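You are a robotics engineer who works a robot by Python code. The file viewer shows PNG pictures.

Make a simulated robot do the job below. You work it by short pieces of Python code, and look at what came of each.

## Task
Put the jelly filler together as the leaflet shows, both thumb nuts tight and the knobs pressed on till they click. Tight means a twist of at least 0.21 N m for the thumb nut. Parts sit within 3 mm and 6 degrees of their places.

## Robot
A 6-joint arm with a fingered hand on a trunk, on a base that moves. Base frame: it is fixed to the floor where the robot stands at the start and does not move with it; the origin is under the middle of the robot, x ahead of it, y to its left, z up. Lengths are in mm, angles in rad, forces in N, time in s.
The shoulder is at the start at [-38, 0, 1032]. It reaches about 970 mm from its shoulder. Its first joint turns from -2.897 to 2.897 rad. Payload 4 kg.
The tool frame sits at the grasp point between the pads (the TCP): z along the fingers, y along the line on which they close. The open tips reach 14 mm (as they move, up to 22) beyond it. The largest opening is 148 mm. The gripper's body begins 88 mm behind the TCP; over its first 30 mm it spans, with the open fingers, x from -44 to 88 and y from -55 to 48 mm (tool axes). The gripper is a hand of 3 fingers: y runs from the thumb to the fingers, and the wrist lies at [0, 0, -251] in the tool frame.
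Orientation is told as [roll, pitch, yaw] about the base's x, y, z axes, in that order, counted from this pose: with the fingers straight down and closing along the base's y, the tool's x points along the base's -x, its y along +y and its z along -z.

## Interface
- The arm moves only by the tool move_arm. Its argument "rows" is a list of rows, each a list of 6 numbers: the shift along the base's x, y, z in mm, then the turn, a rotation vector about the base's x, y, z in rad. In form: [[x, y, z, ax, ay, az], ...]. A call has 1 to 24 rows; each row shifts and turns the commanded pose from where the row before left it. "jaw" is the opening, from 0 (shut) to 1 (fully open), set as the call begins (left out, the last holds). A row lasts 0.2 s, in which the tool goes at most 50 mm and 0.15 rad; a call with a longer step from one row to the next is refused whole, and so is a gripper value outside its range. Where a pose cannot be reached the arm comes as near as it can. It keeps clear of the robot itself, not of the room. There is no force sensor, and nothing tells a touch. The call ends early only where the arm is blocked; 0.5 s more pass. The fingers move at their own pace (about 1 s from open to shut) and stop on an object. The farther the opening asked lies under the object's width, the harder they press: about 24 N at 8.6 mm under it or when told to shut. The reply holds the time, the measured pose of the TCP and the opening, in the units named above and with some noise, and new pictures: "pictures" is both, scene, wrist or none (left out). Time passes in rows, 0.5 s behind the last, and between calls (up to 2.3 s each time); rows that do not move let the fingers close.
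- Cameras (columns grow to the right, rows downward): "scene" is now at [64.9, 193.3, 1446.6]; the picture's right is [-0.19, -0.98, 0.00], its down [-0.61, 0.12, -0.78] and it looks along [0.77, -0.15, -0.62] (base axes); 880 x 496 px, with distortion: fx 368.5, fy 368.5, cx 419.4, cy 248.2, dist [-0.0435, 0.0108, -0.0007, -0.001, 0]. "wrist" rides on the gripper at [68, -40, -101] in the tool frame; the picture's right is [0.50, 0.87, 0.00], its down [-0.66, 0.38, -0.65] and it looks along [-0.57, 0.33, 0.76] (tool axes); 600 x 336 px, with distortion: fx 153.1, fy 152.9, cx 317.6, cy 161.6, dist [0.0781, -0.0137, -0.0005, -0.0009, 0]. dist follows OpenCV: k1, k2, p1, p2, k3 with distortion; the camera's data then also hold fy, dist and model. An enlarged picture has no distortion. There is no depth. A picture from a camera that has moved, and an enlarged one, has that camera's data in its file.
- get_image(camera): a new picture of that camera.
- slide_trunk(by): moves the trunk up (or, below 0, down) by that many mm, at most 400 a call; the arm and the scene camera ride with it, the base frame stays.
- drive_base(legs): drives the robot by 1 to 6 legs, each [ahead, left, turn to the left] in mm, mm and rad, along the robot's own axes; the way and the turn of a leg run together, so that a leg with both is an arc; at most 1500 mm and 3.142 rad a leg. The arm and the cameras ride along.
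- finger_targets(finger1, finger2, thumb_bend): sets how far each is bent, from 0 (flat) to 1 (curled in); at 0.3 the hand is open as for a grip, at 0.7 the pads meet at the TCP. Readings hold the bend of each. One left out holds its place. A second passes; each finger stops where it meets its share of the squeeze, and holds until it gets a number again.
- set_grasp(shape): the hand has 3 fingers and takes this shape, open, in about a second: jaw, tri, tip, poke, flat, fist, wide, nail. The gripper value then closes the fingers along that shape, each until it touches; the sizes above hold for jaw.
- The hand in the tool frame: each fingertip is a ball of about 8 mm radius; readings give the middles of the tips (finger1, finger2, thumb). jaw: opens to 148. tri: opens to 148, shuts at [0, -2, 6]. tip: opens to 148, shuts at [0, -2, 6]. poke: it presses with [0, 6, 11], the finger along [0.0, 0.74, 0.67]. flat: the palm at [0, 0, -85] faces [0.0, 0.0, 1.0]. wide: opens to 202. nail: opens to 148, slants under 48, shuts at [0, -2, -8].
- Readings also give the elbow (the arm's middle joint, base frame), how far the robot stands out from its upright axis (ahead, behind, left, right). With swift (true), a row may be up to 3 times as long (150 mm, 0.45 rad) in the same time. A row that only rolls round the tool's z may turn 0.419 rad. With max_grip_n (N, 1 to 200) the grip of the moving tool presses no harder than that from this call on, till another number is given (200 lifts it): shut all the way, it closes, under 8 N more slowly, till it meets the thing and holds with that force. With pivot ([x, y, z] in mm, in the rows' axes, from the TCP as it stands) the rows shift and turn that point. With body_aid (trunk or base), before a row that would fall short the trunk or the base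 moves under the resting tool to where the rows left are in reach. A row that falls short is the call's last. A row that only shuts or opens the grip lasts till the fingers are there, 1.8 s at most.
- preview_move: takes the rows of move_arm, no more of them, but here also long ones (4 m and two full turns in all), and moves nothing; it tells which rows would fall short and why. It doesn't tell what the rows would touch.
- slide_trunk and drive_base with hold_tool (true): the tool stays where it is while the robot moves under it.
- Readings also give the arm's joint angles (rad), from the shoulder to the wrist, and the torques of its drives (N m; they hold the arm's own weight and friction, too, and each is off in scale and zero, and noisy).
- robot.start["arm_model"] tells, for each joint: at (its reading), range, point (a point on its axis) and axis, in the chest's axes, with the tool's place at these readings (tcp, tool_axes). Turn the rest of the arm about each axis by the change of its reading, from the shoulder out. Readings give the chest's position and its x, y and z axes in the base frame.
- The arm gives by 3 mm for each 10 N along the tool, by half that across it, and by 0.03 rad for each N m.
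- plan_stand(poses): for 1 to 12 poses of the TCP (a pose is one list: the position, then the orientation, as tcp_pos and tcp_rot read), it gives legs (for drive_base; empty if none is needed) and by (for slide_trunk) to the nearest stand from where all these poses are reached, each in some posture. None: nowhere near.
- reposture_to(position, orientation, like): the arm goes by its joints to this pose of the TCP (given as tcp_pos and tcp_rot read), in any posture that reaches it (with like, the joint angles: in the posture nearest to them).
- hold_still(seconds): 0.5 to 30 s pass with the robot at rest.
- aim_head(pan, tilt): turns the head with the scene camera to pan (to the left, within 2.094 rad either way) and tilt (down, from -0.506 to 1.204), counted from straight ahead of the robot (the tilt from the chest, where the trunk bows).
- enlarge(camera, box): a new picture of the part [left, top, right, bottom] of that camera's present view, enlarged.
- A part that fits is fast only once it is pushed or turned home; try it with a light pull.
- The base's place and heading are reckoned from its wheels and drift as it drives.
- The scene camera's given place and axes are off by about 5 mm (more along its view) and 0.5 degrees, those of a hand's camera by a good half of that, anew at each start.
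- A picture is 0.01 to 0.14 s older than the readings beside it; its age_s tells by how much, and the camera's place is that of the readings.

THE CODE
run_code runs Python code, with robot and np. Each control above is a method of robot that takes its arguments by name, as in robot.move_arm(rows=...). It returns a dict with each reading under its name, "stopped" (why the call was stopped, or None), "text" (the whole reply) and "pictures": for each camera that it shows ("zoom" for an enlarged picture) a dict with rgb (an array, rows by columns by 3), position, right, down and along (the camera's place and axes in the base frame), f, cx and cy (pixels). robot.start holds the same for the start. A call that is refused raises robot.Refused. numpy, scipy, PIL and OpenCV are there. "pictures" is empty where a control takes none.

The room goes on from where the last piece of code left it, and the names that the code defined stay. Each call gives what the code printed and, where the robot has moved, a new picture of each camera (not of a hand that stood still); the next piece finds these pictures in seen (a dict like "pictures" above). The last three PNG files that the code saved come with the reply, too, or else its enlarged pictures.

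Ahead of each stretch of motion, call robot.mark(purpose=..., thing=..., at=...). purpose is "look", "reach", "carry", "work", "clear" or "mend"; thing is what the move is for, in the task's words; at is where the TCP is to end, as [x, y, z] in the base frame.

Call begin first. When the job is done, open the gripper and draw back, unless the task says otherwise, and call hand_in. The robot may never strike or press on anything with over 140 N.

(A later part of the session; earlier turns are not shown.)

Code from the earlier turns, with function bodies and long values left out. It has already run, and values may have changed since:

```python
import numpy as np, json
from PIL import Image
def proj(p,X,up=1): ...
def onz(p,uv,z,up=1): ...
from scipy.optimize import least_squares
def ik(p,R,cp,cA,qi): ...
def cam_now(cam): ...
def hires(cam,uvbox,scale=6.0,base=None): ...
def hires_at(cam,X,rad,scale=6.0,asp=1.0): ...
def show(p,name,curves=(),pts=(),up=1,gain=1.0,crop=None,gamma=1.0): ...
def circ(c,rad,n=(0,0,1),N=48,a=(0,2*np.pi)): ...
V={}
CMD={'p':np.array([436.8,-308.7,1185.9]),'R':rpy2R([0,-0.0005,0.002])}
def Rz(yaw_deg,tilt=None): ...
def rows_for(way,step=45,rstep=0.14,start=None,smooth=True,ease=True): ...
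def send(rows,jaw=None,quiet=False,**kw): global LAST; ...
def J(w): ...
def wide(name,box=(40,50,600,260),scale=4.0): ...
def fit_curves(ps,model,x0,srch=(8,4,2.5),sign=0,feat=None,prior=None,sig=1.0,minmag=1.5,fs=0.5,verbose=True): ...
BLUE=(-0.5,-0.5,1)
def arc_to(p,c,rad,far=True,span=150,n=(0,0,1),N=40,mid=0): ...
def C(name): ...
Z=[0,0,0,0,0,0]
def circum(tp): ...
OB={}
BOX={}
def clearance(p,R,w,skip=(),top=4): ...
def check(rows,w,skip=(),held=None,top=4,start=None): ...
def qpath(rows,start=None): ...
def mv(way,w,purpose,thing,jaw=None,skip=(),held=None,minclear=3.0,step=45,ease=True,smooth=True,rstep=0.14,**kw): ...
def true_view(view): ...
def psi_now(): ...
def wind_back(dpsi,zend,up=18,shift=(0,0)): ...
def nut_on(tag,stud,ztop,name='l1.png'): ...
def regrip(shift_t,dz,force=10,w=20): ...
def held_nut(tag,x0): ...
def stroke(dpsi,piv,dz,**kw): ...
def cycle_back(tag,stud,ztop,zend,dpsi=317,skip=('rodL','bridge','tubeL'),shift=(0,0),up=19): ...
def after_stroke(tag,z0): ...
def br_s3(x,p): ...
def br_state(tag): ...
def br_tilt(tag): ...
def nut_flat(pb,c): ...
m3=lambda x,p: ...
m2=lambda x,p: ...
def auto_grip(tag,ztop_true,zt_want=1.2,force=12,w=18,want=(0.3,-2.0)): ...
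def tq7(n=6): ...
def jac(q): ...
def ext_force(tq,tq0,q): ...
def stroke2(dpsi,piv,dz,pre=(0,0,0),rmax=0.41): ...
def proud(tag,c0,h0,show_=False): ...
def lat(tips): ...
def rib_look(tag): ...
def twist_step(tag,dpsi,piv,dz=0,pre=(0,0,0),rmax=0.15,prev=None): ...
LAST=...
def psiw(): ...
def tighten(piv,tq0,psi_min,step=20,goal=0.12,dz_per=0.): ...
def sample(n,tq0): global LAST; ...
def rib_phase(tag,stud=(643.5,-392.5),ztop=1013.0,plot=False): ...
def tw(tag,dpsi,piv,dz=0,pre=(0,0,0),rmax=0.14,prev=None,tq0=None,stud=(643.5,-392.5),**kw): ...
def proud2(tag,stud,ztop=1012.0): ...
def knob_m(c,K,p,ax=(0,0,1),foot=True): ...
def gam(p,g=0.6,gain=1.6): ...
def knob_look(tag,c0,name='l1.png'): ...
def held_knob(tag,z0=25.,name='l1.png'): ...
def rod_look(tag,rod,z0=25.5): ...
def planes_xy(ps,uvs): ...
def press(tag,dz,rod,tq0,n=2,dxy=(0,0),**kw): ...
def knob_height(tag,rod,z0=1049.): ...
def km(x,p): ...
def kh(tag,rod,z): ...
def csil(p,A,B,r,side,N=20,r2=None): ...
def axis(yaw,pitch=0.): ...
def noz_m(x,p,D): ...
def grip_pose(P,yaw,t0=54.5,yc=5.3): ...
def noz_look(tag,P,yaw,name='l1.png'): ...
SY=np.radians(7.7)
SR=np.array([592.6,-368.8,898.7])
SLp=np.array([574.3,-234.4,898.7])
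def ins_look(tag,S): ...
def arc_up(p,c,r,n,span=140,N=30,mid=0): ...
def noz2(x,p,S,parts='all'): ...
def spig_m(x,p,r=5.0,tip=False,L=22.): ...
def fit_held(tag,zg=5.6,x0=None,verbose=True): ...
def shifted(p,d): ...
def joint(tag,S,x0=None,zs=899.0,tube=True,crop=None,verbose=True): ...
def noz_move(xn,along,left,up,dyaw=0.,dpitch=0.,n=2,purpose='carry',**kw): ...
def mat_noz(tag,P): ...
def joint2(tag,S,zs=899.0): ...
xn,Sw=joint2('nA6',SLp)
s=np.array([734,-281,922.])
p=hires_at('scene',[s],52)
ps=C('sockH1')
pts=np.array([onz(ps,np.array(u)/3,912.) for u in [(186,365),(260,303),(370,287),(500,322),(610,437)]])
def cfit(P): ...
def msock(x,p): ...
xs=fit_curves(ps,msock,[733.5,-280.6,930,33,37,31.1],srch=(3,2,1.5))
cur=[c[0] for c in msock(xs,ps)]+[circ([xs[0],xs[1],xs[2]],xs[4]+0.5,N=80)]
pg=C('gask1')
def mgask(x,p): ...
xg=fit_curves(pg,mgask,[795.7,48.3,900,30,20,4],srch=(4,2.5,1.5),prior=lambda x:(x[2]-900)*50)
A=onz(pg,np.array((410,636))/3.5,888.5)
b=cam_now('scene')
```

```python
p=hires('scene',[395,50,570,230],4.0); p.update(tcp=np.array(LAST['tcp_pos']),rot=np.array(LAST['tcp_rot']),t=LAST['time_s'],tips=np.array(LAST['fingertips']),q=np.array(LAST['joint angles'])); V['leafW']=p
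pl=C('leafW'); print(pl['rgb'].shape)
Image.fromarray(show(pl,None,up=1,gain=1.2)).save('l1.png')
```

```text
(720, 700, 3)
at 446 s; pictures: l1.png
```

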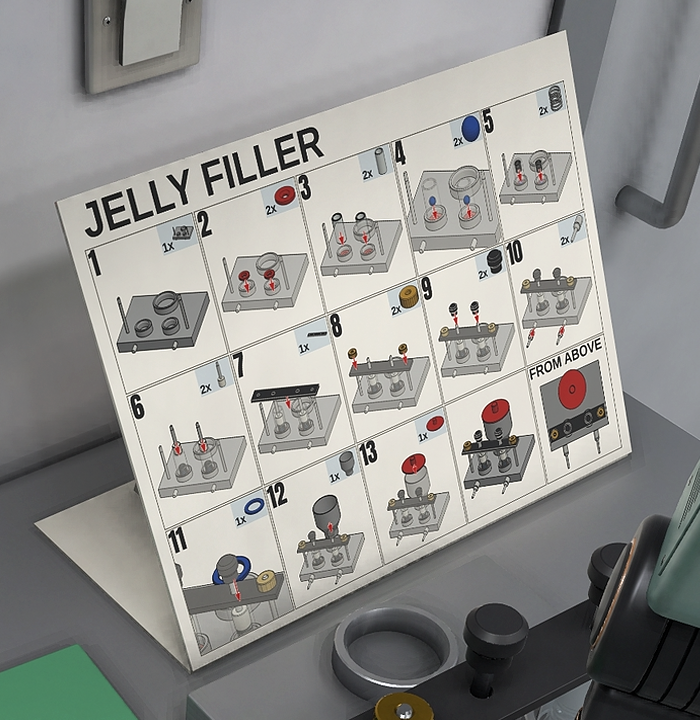

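```python
uv=np.array([(192,671),(632,457),(566,30),(57,200)],float)
def lcorn(x):
    c=np.array([x[0],x[1],887.]); u=np.array([np.sin(x[2]),-np.cos(x[2]),0]); b=np.array([np.cos(x[2]),np.sin(x[2]),0]); v=b*np.sin(x[3])+np.array([0,0,np.cos(x[3])])
    return np.array([c,c+u*x[4],c+u*x[4]+v*x[5],c+v*x[5]]),u,v
s=least_squares(lambda x:(proj(pl,lcorn(x)[0])-uv).ravel(),[810,-170,0,0.3,330,250]); print(s.x,np.degrees(s.x[2:4]),s.fun.round(1))
Lc,u,v=lcorn(s.x); print(Lc.round(0))
nL=np.cross(u,v)
BOX['leaflet']=(Lc.mean(0),np.c_[u,v,nL],np.array([s.x[4]/2,s.x[5]/2,3.]))
a=axis(SY); Rb=BOX['nozR_hub'][1]
BOX['nozL_hub']=(SLp-a*13.5,Rb,np.array([13.5,9.4,9.4])); BOX['nozL_tube']=(SLp-a*50,Rb,np.array([24,3.8,3.8]))
sockH=np.array([xs[0],xs[1]]); OB['sockH']=[(sockH,39,911,930.5)]
gask=np.array([xg[0],xg[1]])
print('psi now',psiw())
for psi in (-87,-57,-27,3,33,63,93):
    R=Rz(psi)
    c1=clearance(np.r_[gask,905.5],R,80,skip=('gasket','mat','table'),top=2)
    c2=clearance(np.r_[sockH,946],R,72,skip=('sockH',),top=3)
    q1,e1=ik(np.r_[gask,905.5],R,np.array([119.65,1.6,1163.6]),np.array(LAST['chest axes']),np.array([0,0.8,0,1.5,0,0.8,-1.57-np.radians(psi)]))
    q2,e2=ik(np.r_[sockH,946],R,np.array([119.65,1.6,1163.6]),np.array(LAST['chest axes']),np.array([0.4,0.8,0,1.5,0,0.8,-2-np.radians(psi)]))
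    print(psi,c1,c2,q1.round(2),round(e1,2),q2.round(2),round(e2,2))
```

```text
[ 803.92 -175.36    0.16    0.53  417.02  300.82] [ 9.16 30.27] [ 0.2  0.9 -0.3 -0.9  0.2  1.2 -0.1 -1. ]
[[ 804. -175.  887.]
 [ 870. -587.  887.]
 [1020. -563. 1147.]
 [ 954. -151. 1147.]]
psi now 7.697829486296884
-87 [(-3.1, 'gbar', 'th'), (3.3, 'lid', 'f1')] [(13.2, 'bridge', 'th'), (19.8, 'plate', 'f1'), (31.6, 'tubeL', 'th')] [-0.07  0.95  0.    1.13 -0.01  0.97  0.02] 0.0 [ 0.46  0.9   0.    1.13  0.04  1.04 -0.53] 0.0
-57 [(-6.8, 'lid', 'f1'), (13.9, 'gbar', 'th')] [(1.7, 'knobOnL', 'cam'), (18.6, 'bridge', 'th'), (19.8, 'plate', 'f1')] [-0.07  0.95  0.    1.13 -0.01  0.97 -0.5 ] 0.0 [ 0.46  0.9   0.    1.13  0.04  1.04 -1.05] 0.0
-27 [(-5.9, 'lid', 'f1'), (39.3, 'gbar', 'th')] [(9.4, 'knobOnL', 'cam'), (19.8, 'plate', 'f1'), (22.5, 'knobOnR', 'cam')] [-0.07  0.95  0.    1.13 -0.01  0.97 -1.02] 0.0 [ 0.46  0.9   0.    1.13  0.04  1.04 -1.57] 0.0
3 [(14.5, 'gbar', 'f1'), (15.8, 'lid', 'f1')] [(-4.6, 'knobOnR', 'cam'), (15.7, 'prodR', 'cam'), (19.8, 'plate', 'f1')] [-0.07  0.95  0.    1.13 -0.01  0.97 -1.55] 0.0 [ 0.46  0.9   0.    1.13  0.04  1.04 -2.1 ] 0.0
33 [(-3.4, 'gbar', 'f1'), (3.3, 'lid', 'f2')] [(13.2, 'bridge', 'f1'), (19.8, 'plate', 'f1'), (28.2, 'knobOnR', 'cam')] [-0.07  0.95  0.    1.13 -0.01  0.97 -2.07] 0.0 [ 0.46  0.9   0.    1.13  0.04  1.04 -2.62] 0.0
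63 [(-6.8, 'lid', 'f2'), (13.9, 'gbar', 'f1')] [(18.6, 'bridge', 'f1'), (19.8, 'plate', 'f1'), (25.4, 'tubeR', 'f1')] [-0.07  0.95  0.    1.13 -0.01  0.97 -2.6 ] 0.0 [ 0.42  0.89  0.    1.14 -0.04  1.03 -3.  ] 19.65
93 [(-5.9, 'lid', 'f2'), (39.3, 'gbar', 'f1')] [(19.8, 'plate', 'f1'), (38.6, 'bridge', 'f1'), (42.4, 'tubeR', 'f1')] [-0.1   0.94  0.    1.15 -0.08  0.96 -3.  ] 15.38 [ 0.32  0.77  0.    1.47 -0.43  0.69 -3.  ] 81.61
at 446 s; pictures: none, as the robot has not moved
```

```python
a=axis(SY)
r=noz_move(xn,-3.5,0,0,n=1,purpose='clear')
rows=[Z]+[list(map(float,np.r_[d,0,0,0])) for d in (-a*4+[0,0,3], -a*2+[0,0,14], -a*2+[0,0,17])]
robot.mark(purpose='clear',thing='nozzle',at=list(map(float,CMD['p']-a*8+[0,0,34])))
r=send(rows,jaw=J(27),pictures='none')
p=hires_at('scene',[SLp,SLp-a*74],25); V['nL12s']=p
p=hires_at('wrist',[SLp,SLp-a*74],20); V['nL12']=p
p=hires_at('wrist',[SR,SR-a*74],20); V['nR12']=p
def nozc(S): return [circ(S,9.4,n=a),circ(S-a*27,9.4,n=a),circ(S-a*74,3,n=a)]
Image.fromarray(show(C('nL12s'),None,nozc(SLp),up=3,gain=1.3)).save('l1.png')
Image.fromarray(show(true_view('nL12'),None,nozc(SLp),up=1.5,gain=1.3)).save('l2.png')
Image.fromarray(show(true_view('nR12'),None,nozc(SR),up=1,gain=1.3)).save('l3.png')
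```

```text
t 446.1 tcp [521.7, -237.1, 902.9] rot [-0.003, -0.085, 0.138] err [-0.9  -1.18 -0.96] [-3.6 -3.5  3.3] w 11.0 stop None
   tips [[6.5, 6.1, 3.0], [-6.0, 5.9, 3.4], [-0.1, -12.4, 5.2]] q [0.606, 0.527, 0.0, 2.094, 0.272, 0.398, -2.559] tq [-0.22, -15.74, 0.49, -5.25, 0.24, -0.41, 0.05] chest [121.5, 2.0, 1163.7]
force along, left, up [-2.8 -0.6 -1.9] twist -0.01
t 448.0 tcp [513.6, -238.2, 938.2] rot [-0.003, -0.085, 0.137] err [-1.07 -1.21  0.34] [-3.6 -3.5  2.3] w 26.9 stop None
   tips [[18.6, 9.8, 6.0], [-19.5, 10.1, 5.7], [0.0, -21.4, 6.1]] q [0.623, 0.438, 0.0, 2.112, 0.239, 0.469, -2.538] tq [0.32, -13.87, 0.42, -5.08, -0.14, -0.01, 0.09] chest [119.8, 2.5, 1163.6]
at 448 s; pictures: scene, wrist, l1.png, l2.png, l3.png
```

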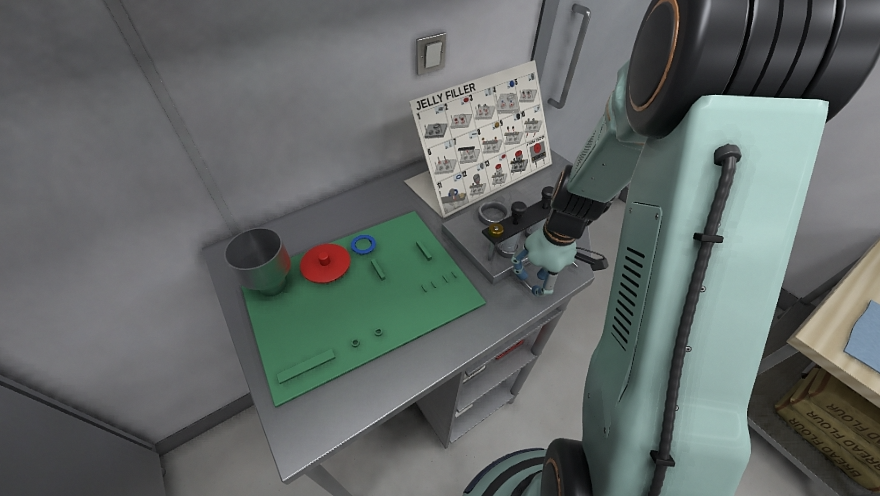

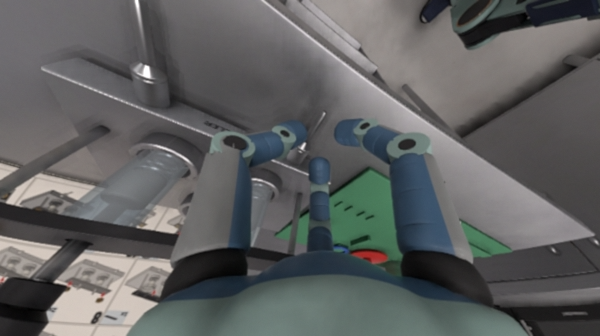

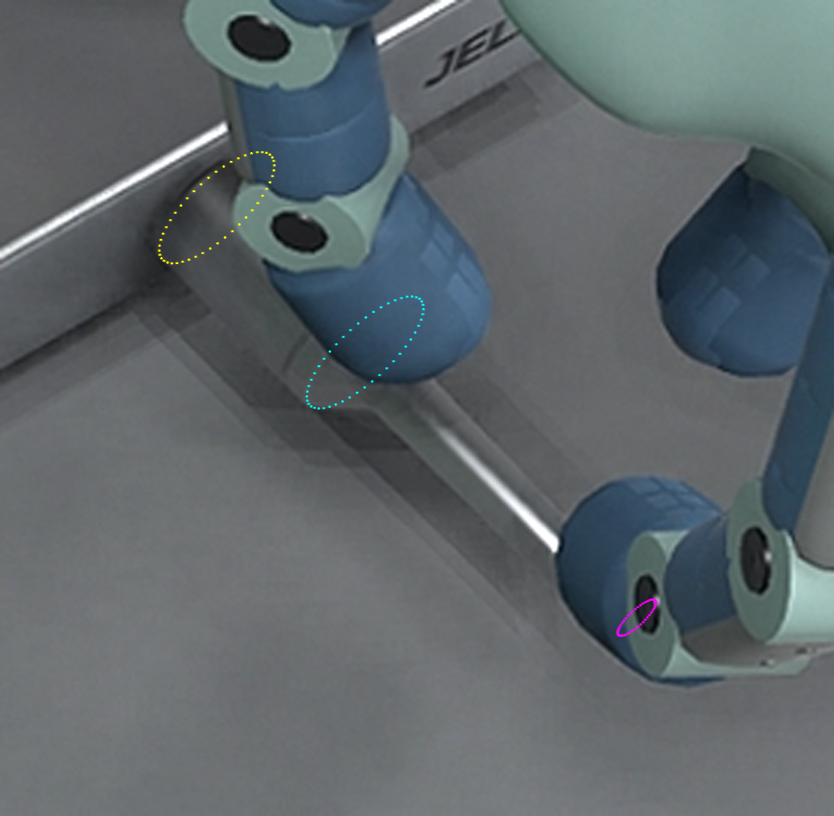

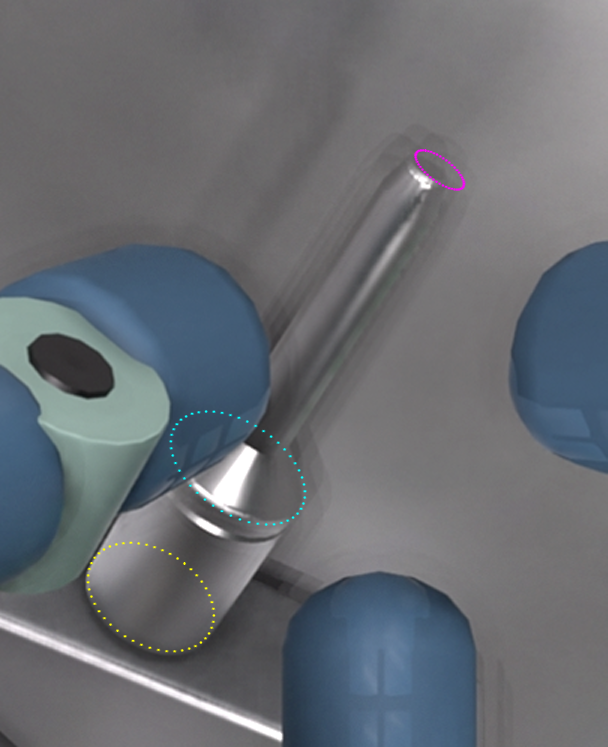

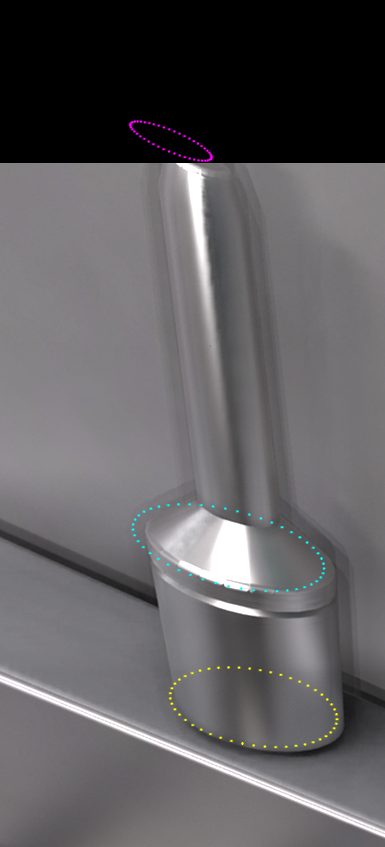

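```python
PSI=18
way=[((512,-170,958),Rz(10,None) ),((600,-60,968),Rz(13)),((745,25,962),Rz(17)),((*gask,935),Rz(PSI),30)]
rows=rows_for(way,45)
print(len(rows)); check(rows,72,top=6); print(qpath(rows)[[0,len(rows)//2,-1]].round(2))
print(clearance(np.r_[gask,905.5],Rz(PSI),72,skip=('gasket',),top=5))
print(robot.preview_move(rows=rows)['text'])
```

```text
12
clear: [(8.7, 'bridge', 'th', 3), (23.2, 'gasket', 'f1', 11), (23.9, 'plate', 'f2', 0), (24.0, 'nutOnL', 'th', 4), (24.1, 'gbar', 'f1', 11), (29.5, 'nozL_hub', 'f2', 0)]
[[ 0.56  0.4   2.14  0.18  0.49 -2.43  0.  ]
 [ 0.06  0.53  1.78  0.01  0.75 -1.88  0.  ]
 [-0.07  0.91  1.13 -0.01  1.02 -1.81  0.  ]]
[(2.7, 'mat', 'f1'), (3.7, 'gbar', 'f1'), (6.2, 'table', 'f1'), (16.1, 'lid', 'f2'), (87.0, 'gbar2', 'th')]
every row is in reach
fingertips at the last pose, as now bent (base frame): [[776.0, 51.0, 929.0], [812.0, 62.0, 929.0], [804.0, 26.0, 929.0]]
at 448 s; pictures: scene, wrist
```

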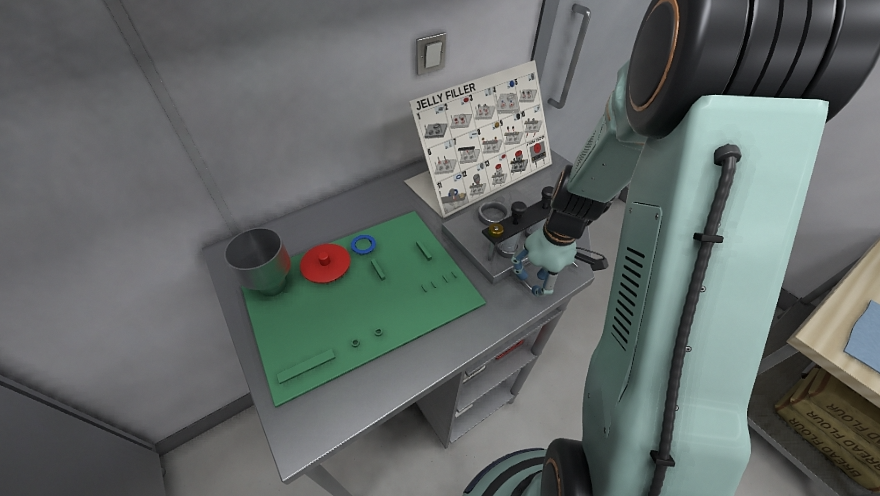

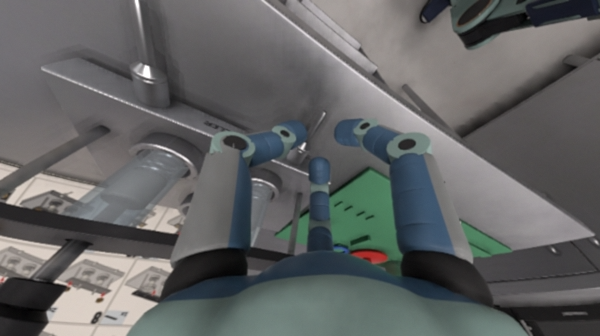

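```python
PSI=17
way=[((508,-160,956),Rz(10,None) ),((590,-40,968),Rz(13)),((745,30,962),Rz(16)),((*gask,932),Rz(PSI),30)]
r=mv(way,69,'reach','gasket',jaw=69,minclear=10)
p=hires_at('wrist',[np.r_[gask,898]],42); V['g2']=p
p=hires_at('scene',[np.r_[gask,910]],60); V['g2s']=p
pw=true_view('g2')
xw=fit_curves(pw,mgask,[*gask,901,29.7,20.3,4.1],srch=(14,8,4,2),prior=lambda x:np.r_[(x[3]-29.68)*50,(x[4]-20.27)*10,(x[5]-4.14)*10])
print('T',pw['T'],circum(np.array(LAST['fingertips'])))
Image.fromarray(show(pw,None,[c[0] for c in mgask(xw,pw)],up=1.5,gain=1.2)).save('l1.png')
Image.fromarray(show(C('g2s'),None,up=2.5,gain=1.3)).save('l2.png')
```

```text
clear: [(19.8, 'gasket', 'f1', 11), (21.0, 'bridge', 'f2', 0), (22.2, 'gbar', 'f1', 11), (24.6, 'plate', 'f2', 0)]
t 450.8 tcp [797.2, 47.1, 933.1] rot [-0.001, 0.004, 0.3] err [ 0.71 -0.44  1.1 ] [-2.1  3.5  3.3] w 68.9 stop None
   tips [[36.3, 21.0, 5.9], [-37.1, 20.8, 5.6], [0.0, -42.3, 6.0]] q [-0.072, 0.908, 0.0, 1.131, -0.009, 1.021, -1.794] tq [-0.08, -22.07, 0.72, -6.62, -0.12, -0.03, 0.03] chest [119.7, 2.6, 1163.6]
  fit [795.65  46.89 902.13  29.68  19.72   3.26] n 159 / 160 med 0.17 inl 0.96
T [796.65  48.21 932.83] (array([-0.34, -0.05]), np.float64(42.25634135006289))
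at 451 s; pictures: scene, wrist, l1.png, l2.png
```

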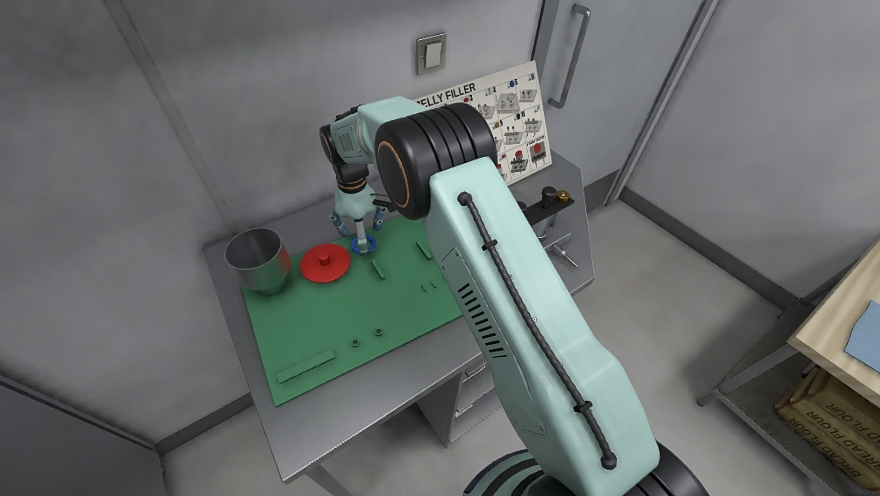

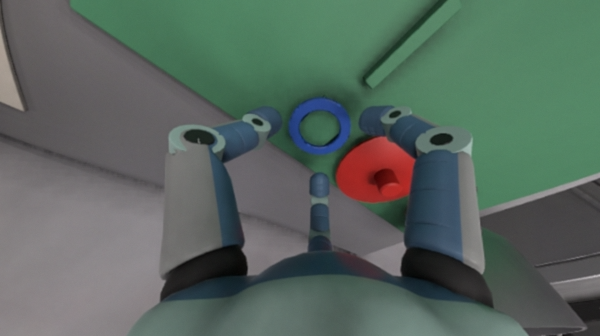

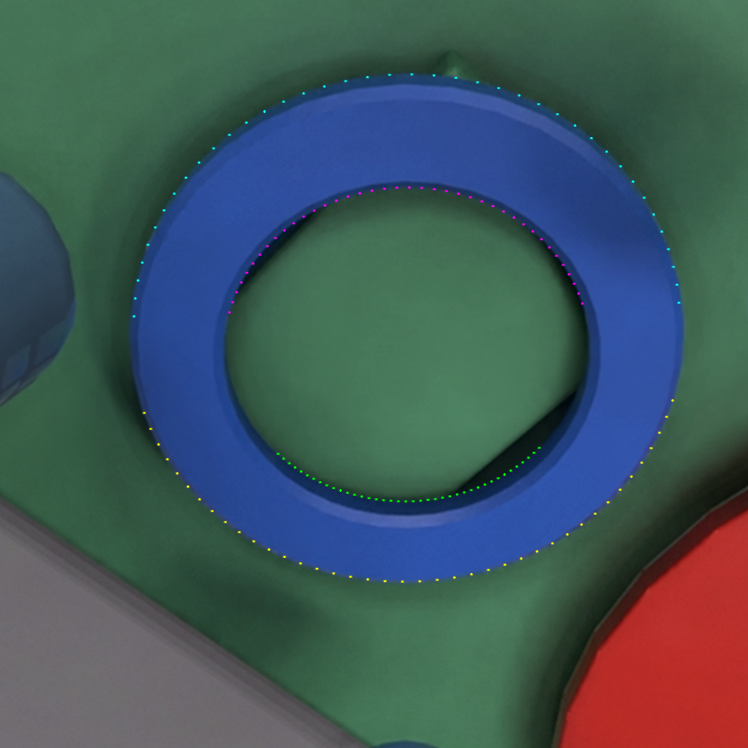

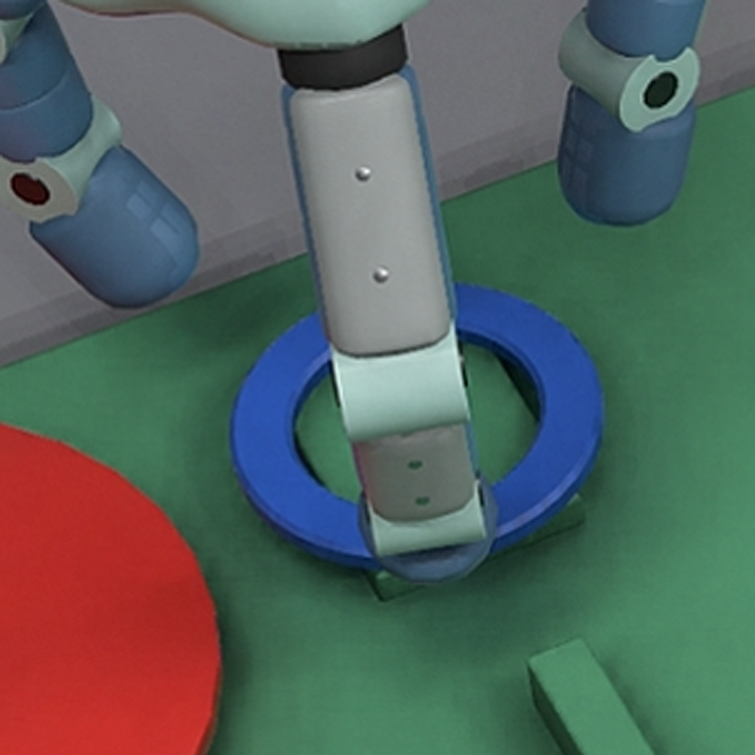

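```python
d=np.array([-0.8,-1.0,-26.2])
rows=[list(map(float,np.r_[d*f,0,0,0])) for f in (0.45,0.35,0.2)]
check(rows,69,skip=('gasket',))
robot.mark(purpose='reach',thing='gasket',at=list(map(float,CMD['p']+d)))
r=send(rows,pictures='none'); TQG=np.array(r['joint torques'])
p=hires_at('wrist',[np.r_[gask,898]],48); V['g3']=p
p=hires_at('scene',[np.r_[gask,905]],55); V['g3s']=p
pw=true_view('g3')
xw=fit_curves(pw,mgask,xw,srch=(14,8,4,2),prior=lambda x:np.r_[(x[3]-29.68)*50,(x[4]-19.8)*10,(x[5]-3.5)*10])
print('T',pw['T'],'rel',xw[:3]-pw['T'])
Image.fromarray(show(pw,None,[c[0] for c in mgask(xw,pw)],up=1.2,gain=1.2)).save('l1.png')
Image.fromarray(show(C('g3s'),None,up=2.5,gain=1.3)).save('l2.png')
```

```text
clear: [(3.0, 'mat', 'f1', 2), (4.0, 'gbar', 'f1', 2), (6.5, 'table', 'f1', 2), (17.5, 'lid', 'f2', 2)]
t 451.8 tcp [794.8, 45.8, 905.5] rot [-0.001, 0.002, 0.3] err [-0.89 -0.74 -0.3 ] [-1.5  1.6  3.3] w 68.9 stop None
   tips [[36.3, 21.0, 5.9], [-37.1, 20.8, 5.6], [0.0, -42.3, 6.0]] q [-0.068, 0.942, 0.0, 1.147, -0.009, 0.969, -1.798] tq [-0.42, -22.56, 0.5, -6.7, -0.08, -0.05, 0.06] chest [119.8, 2.6, 1163.6]
  fit [794.9   46.72 902.2   29.68  19.78   3.46] n 153 / 160 med 0.24 inl 0.99
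T [794.9   46.05 905.33] rel [-0.    0.67 -3.13]
at 452 s; pictures: scene, wrist, l1.png, l2.png
```

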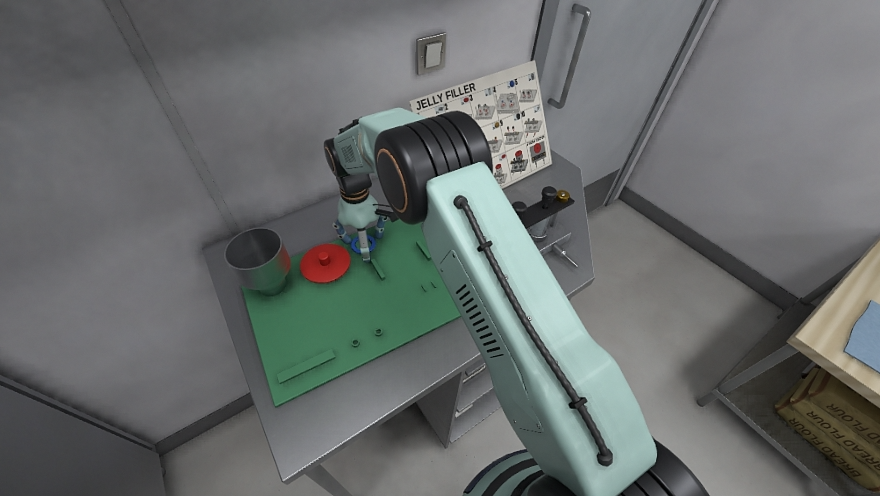

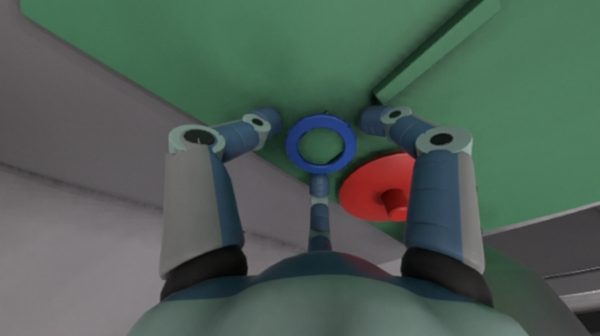

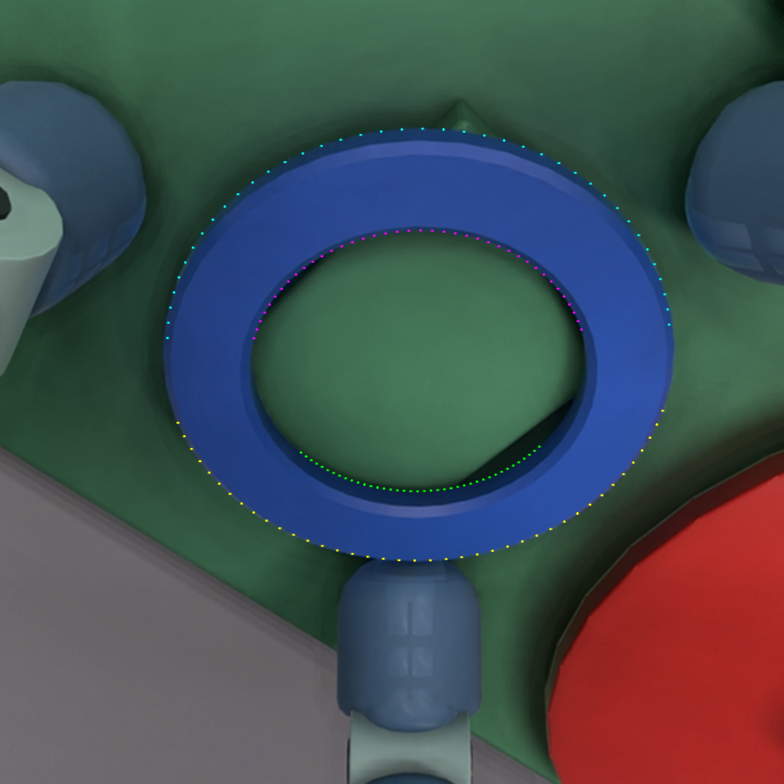

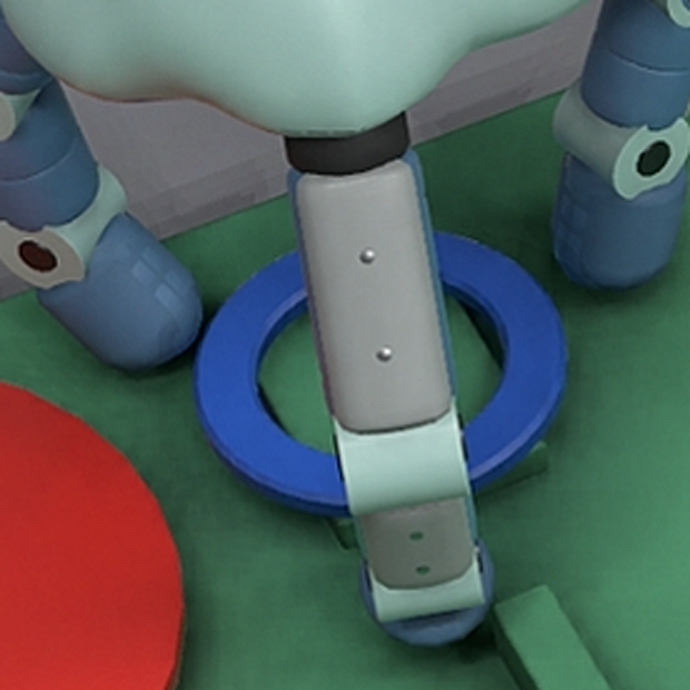

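```python
robot.mark(purpose='reach',thing='gasket',at=list(map(float,CMD['p'])))
r=send([Z],jaw=0,max_grip_n=5,pictures='none')
print(circum(np.array(LAST['fingertips'])), ext_force(r['joint torques'],TQG,r['joint angles']).round(2))
def gask_look(tag,x0=None):
    T=np.array(LAST['tcp_pos'])
    V[tag]=hires_at('wrist',[T-[0,0,5]],48); V[tag+'s']=hires_at('scene',[T-[0,0,5]],55)
    pw=true_view(tag)
    x=fit_curves(pw,mgask,np.r_[pw['T']-[0,0,3.1],29.68,19.8,3.5],srch=(14,8,4,2),prior=lambda x:np.r_[(x[3]-29.68)*50,(x[4]-19.8)*10,(x[5]-3.5)*10])
    print('T',pw['T'],'rel',x[:3]-pw['T'])
    Image.fromarray(show(pw,None,[c[0] for c in mgask(x,pw)],up=1.2,gain=1.2)).save('l1.png')
    Image.fromarray(show(C(tag+'s'),None,up=2.5,gain=1.3)).save('l2.png')
    return x
xw=gask_look('g4')
```

```text
t 452.9 tcp [794.8, 46.0, 905.8] rot [-0.001, 0.002, 0.3] err [-0.89 -0.54 -0.  ] [-1.5  1.6  3.3] w 52.6 stop None
   tips [[30.7, 18.2, 6.0], [-31.4, 19.3, 6.3], [-0.5, -32.6, 5.6]] q [-0.068, 0.942, 0.0, 1.147, -0.009, 0.969, -1.798] tq [0.03, -21.56, 0.41, -6.95, -0.18, 0.04, 0.06] chest [119.8, 2.7, 1163.6]
(array([-0.64,  2.47]), np.float64(35.066403107090665)) [0.2  0.54 0.37 0.  ]
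  fit [793.98  46.9  902.43  29.68  19.72   3.27] n 142 / 160 med 0.23 inl 0.98
T [794.9   46.16 905.47] rel [-0.93  0.74 -3.04]
at 453 s; pictures: scene, wrist, l1.png, l2.png
```

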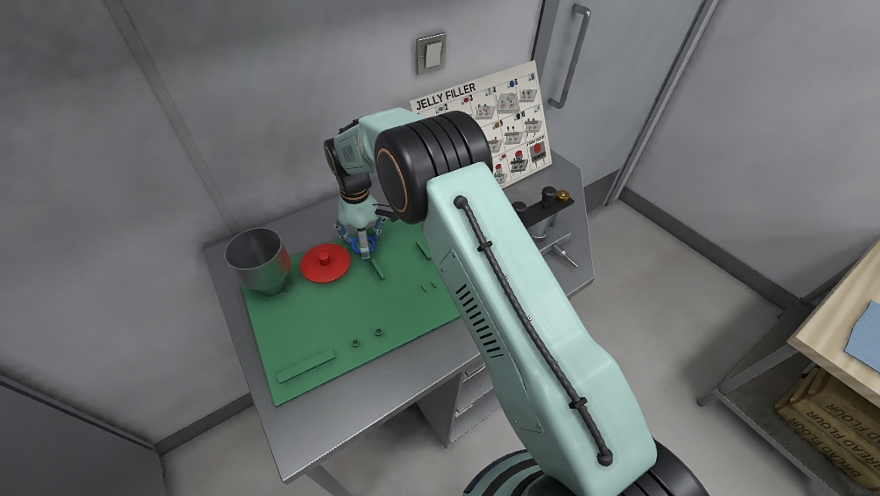

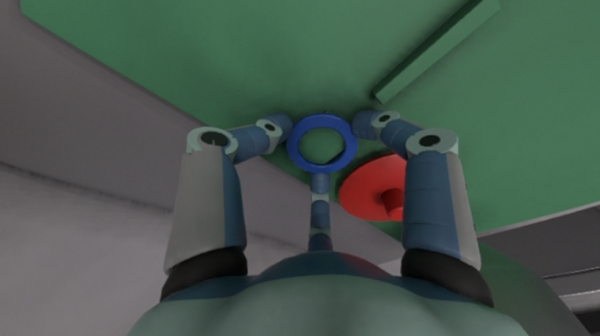

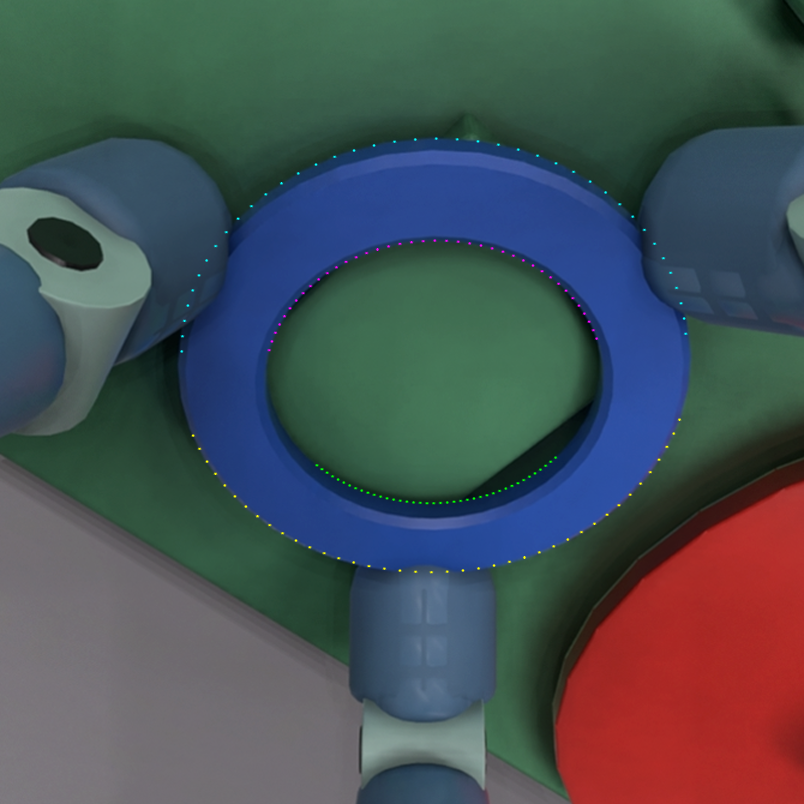

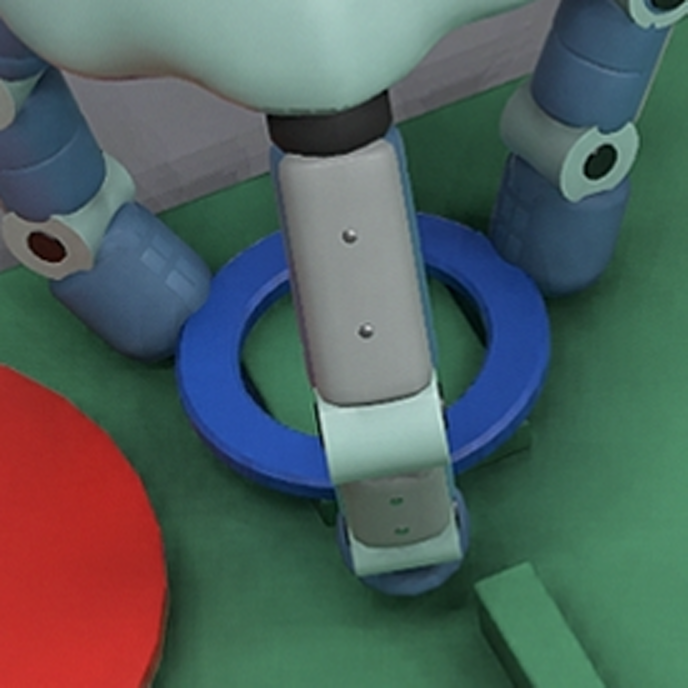

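```python
OB.pop('gasket',None)
BOX['gblock']=(np.array([796.5,47.3,892.3]),BOX['gbar'][1],np.array([24.5,17.7,3.8]))
rows=[[0,0,6,0,0,0],[-0.5,-2,12,0,0,0],[-2,-8,16,0,0,0.01]]
robot.mark(purpose='carry',thing='gasket',at=[float(sockH[0]),float(sockH[1]),947.])
r=send(rows,pictures='none')
print(circum(np.array(LAST['fingertips'])))
xw=gask_look('g5')
```

```text
t 453.9 tcp [793.2, 36.1, 941.7] rot [-0.002, 0.0, 0.308] err [ 0.01 -0.44  1.9 ] [-1.9 -0.6  1.3] w 53.0 stop None
   tips [[30.7, 18.2, 6.0], [-31.6, 18.4, 5.5], [-0.5, -32.6, 5.6]] q [-0.051, 0.883, 0.0, 1.159, -0.007, 1.014, -1.824] tq [-0.55, -21.48, 0.34, -7.06, -0.14, 0.07, 0.08] chest [119.6, 2.5, 1163.6]
(array([-0.5 ,  2.38]), np.float64(34.98177909577363))
  fit [791.99  35.65 938.05  29.68  19.66   2.92] n 145 / 160 med 0.27 inl 0.88
T [793.18  35.33 940.58] rel [-1.19  0.32 -2.53]
at 454 s; pictures: scene, wrist, l1.png, l2.png
```

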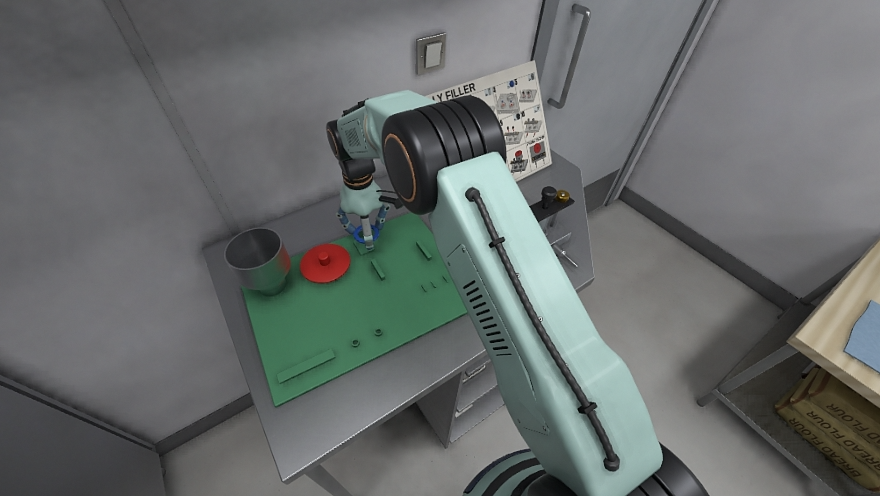

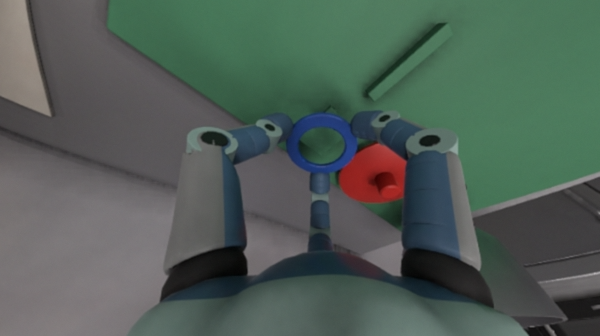

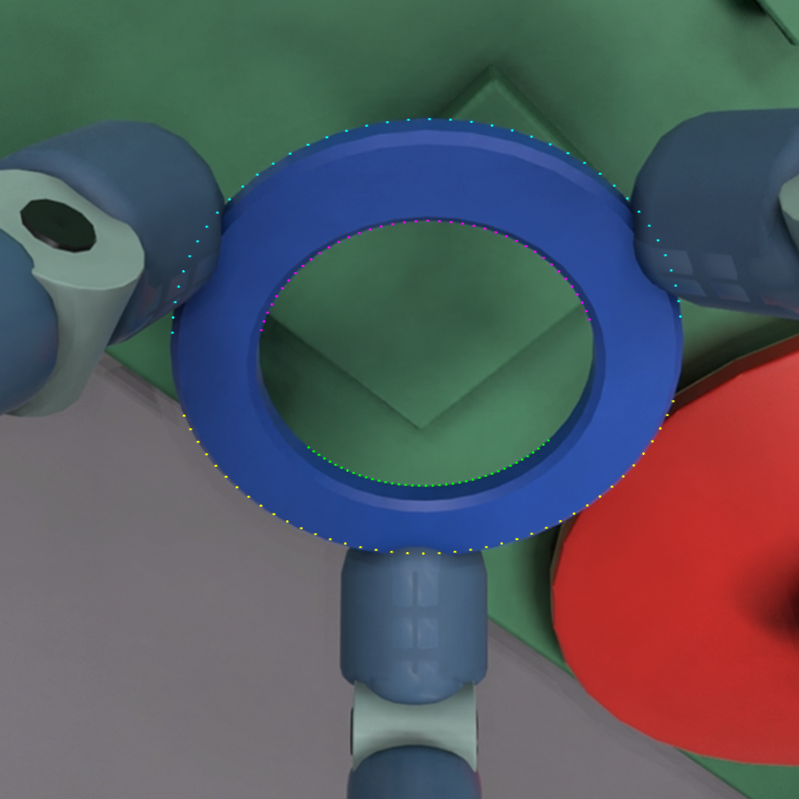

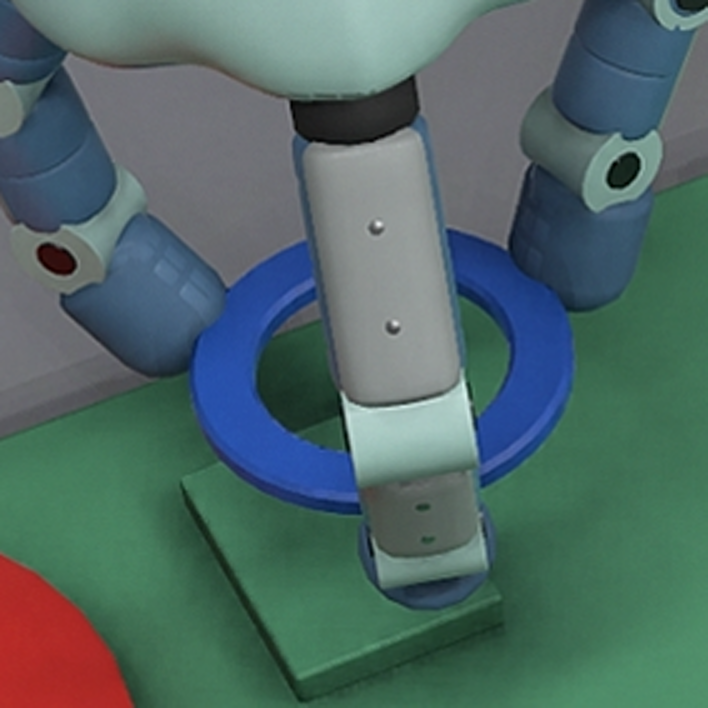

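```python
PSI=30
way=[((760,-80,972),Rz(22)),((735,-215,972),Rz(28)),((sockH[0]+0.8,sockH[1]+0.5,958),Rz(PSI),30)]
r=mv(way,56,'carry','gasket',held=(30,8),minclear=8)
print(circum(np.array(LAST['fingertips'])))
xw=gask_look('g6')
```

```text
clear: [(13.2, 'sockH', 'f1', 9), (15.5, 'bridge', 'f1', 9), (26.1, 'knobOnR', 'cam', 9), (26.8, 'tubeL', 'f1', 8)]
t 456.4 tcp [736.8, -281.8, 958.8] rot [-0.004, -0.001, 0.527] err [ 2.29 -1.69  0.8 ] [-3.  -2.9  3.4] w 52.5 stop None
   tips [[30.2, 17.8, 5.6], [-31.5, 18.3, 6.7], [-0.5, -32.6, 5.6]] q [0.457, 0.887, 0.0, 1.108, 0.04, 1.066, -2.573] tq [0.79, -22.22, 0.61, -6.97, -0.11, -0.03, 0.06] chest [119.8, 2.6, 1163.6]
(array([-0.78,  2.12]), np.float64(34.72122310365044))
  fit [ 736.19 -281.24  955.46   29.68   19.81    3.4 ] n 140 / 160 med 0.11 inl 0.99
T [ 736.57 -282.33  958.81] rel [-0.39  1.1  -3.35]
at 456 s; pictures: scene, wrist, l1.png, l2.png
```

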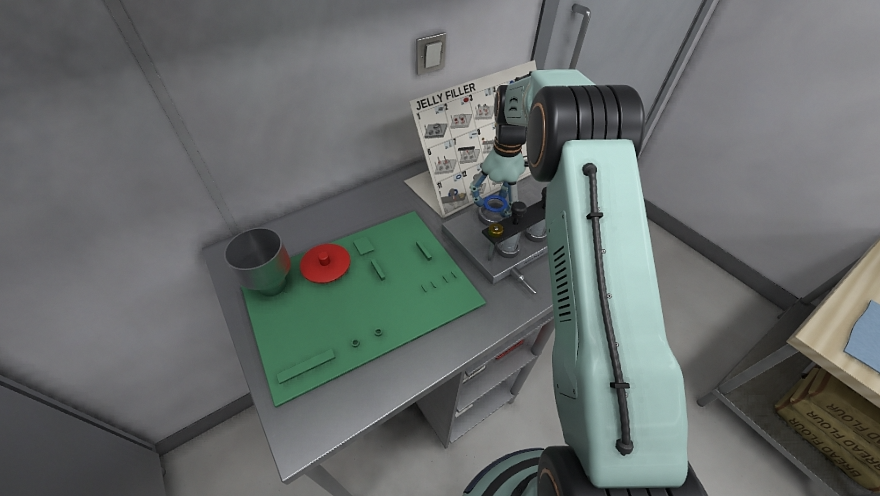

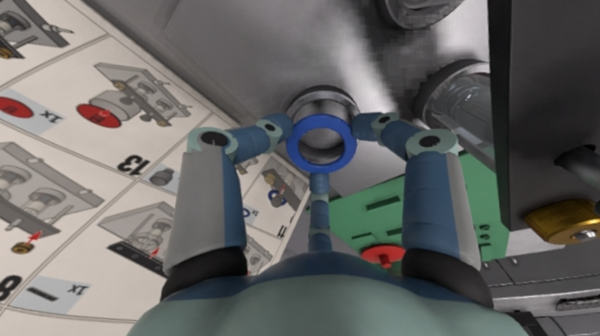

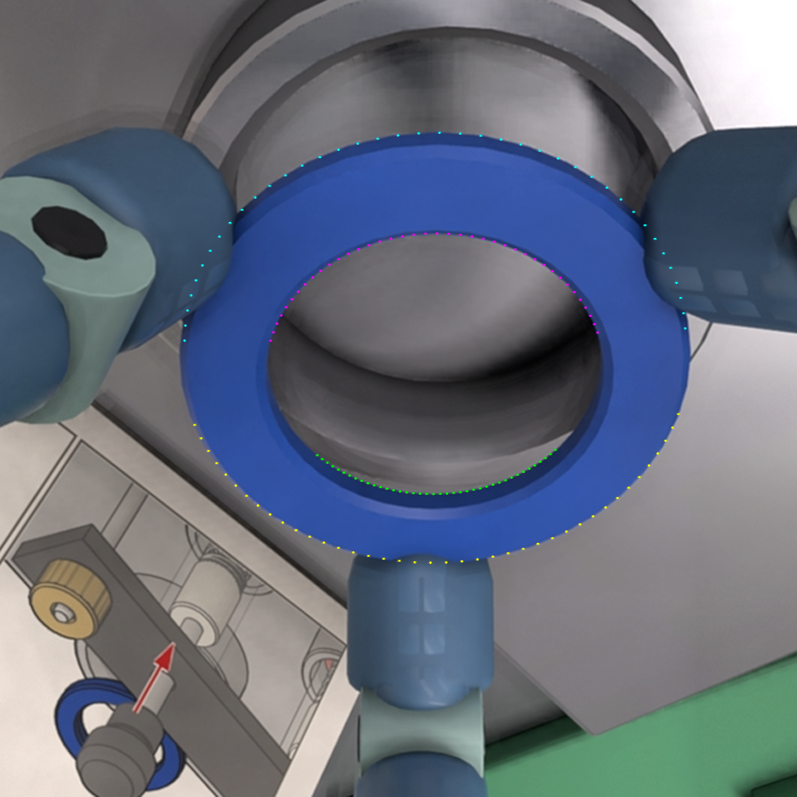

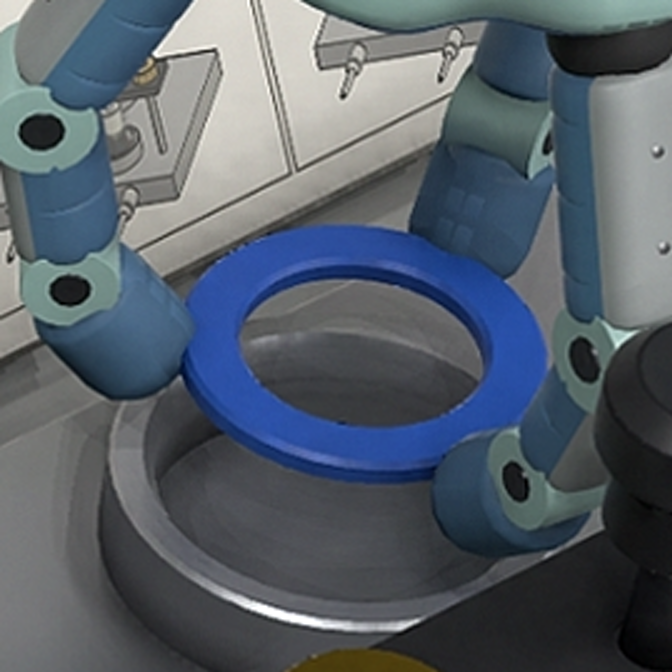

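```python
def sock_w(x,p):
    cx,cy,zt=x
    return [(arc_to(p,[cx,cy,zt],33.0,far=False,span=110),{'closed':False}),
            (arc_to(p,[cx,cy,zt-18.2],30.6,far=True,span=70),{'closed':False})]
def sock_s(x,p):
    cx,cy,zt=x
    return [(arc_to(p,[cx,cy,zt],33.0,far=False,span=130,mid=-35),{'closed':False})]
def gs(x,p): return mgask(np.r_[x,29.68,20.2,4.0],p)
def gask_off(tag,xw):
    V[tag+'w']=hires_at('wrist',[np.r_[sockH,925],np.r_[sockH,940]],48)
    pw=true_view(tag+'w')
    sw=fit_curves(pw,sock_w,[sockH[0]+0.5,sockH[1],931.5],srch=(12,8,4,2))
    xw=fit_curves(pw,mgask,np.r_[pw['T']-[0,0,3.1],29.68,19.8,3.5],srch=(14,8,4,2),prior=lambda x:np.r_[(x[3]-29.68)*50,(x[4]-19.8)*10,(x[5]-3.5)*10])
    ps=C(tag+'s')
    ss=fit_curves(ps,sock_s,[*sockH,930.2],srch=(3,2,1.5),prior=lambda x:(x[2]-930.2)*30)
    g=fit_curves(ps,gs,xw[:3]-[0,0,1.5],srch=(6,4,2.5,1.5))
    A=[];b=[]
    for p,gg,s in ((pw,xw[:3],sw),(ps,g,ss)):
        d=s[:2]-p['position'][:2]; d/=np.linalg.norm(d); n=np.array([-d[1],d[0]]); A.append(n); b.append(n@(gg[:2]-s[:2])); print('  view',np.round(gg-s,2),'lateral',n.round(2),round(b[-1],2))
    off=np.linalg.solve(np.array(A),np.array(b)); print('gasket - socket',off.round(2),'T',pw['T'])
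    Image.fromarray(show(pw,None,[c[0] for c in sock_w(sw,pw)]+[c[0] for c in mgask(xw,pw)]+[circ(sw,38.3,N=80)],up=1.2,gain=1.2)).save('l1.png')
    Image.fromarray(show(ps,None,[c[0] for c in sock_s(ss,ps)]+[c[0] for c in gs(g,ps)],up=2.5,gain=1.3)).save('l2.png')
    return off,sw
off,sw=gask_off('g6',xw)
```

```text
fit [ 734.56 -280.09  930.  ] n 63 / 80 med 0.15 inl 0.97
  fit [ 736.19 -281.27  955.53   29.68   19.78    3.33] n 141 / 160 med 0.14 inl 0.99
  fit [ 734.07 -280.51  930.2 ] n 39 / 40 med 0.07 inl 0.97
  fit [ 735.61 -281.15  955.97] n 144 / 160 med 0.17 inl 0.99
  view [ 1.63 -1.18 25.54] lateral [-0.9   0.44] -1.98
  view [ 1.54 -0.64 25.77] lateral [0.65 0.76] 0.51
gasket - socket [ 1.79 -0.85] T [ 736.57 -282.33  958.81]
at 456 s; pictures: l1.png, l2.png
```

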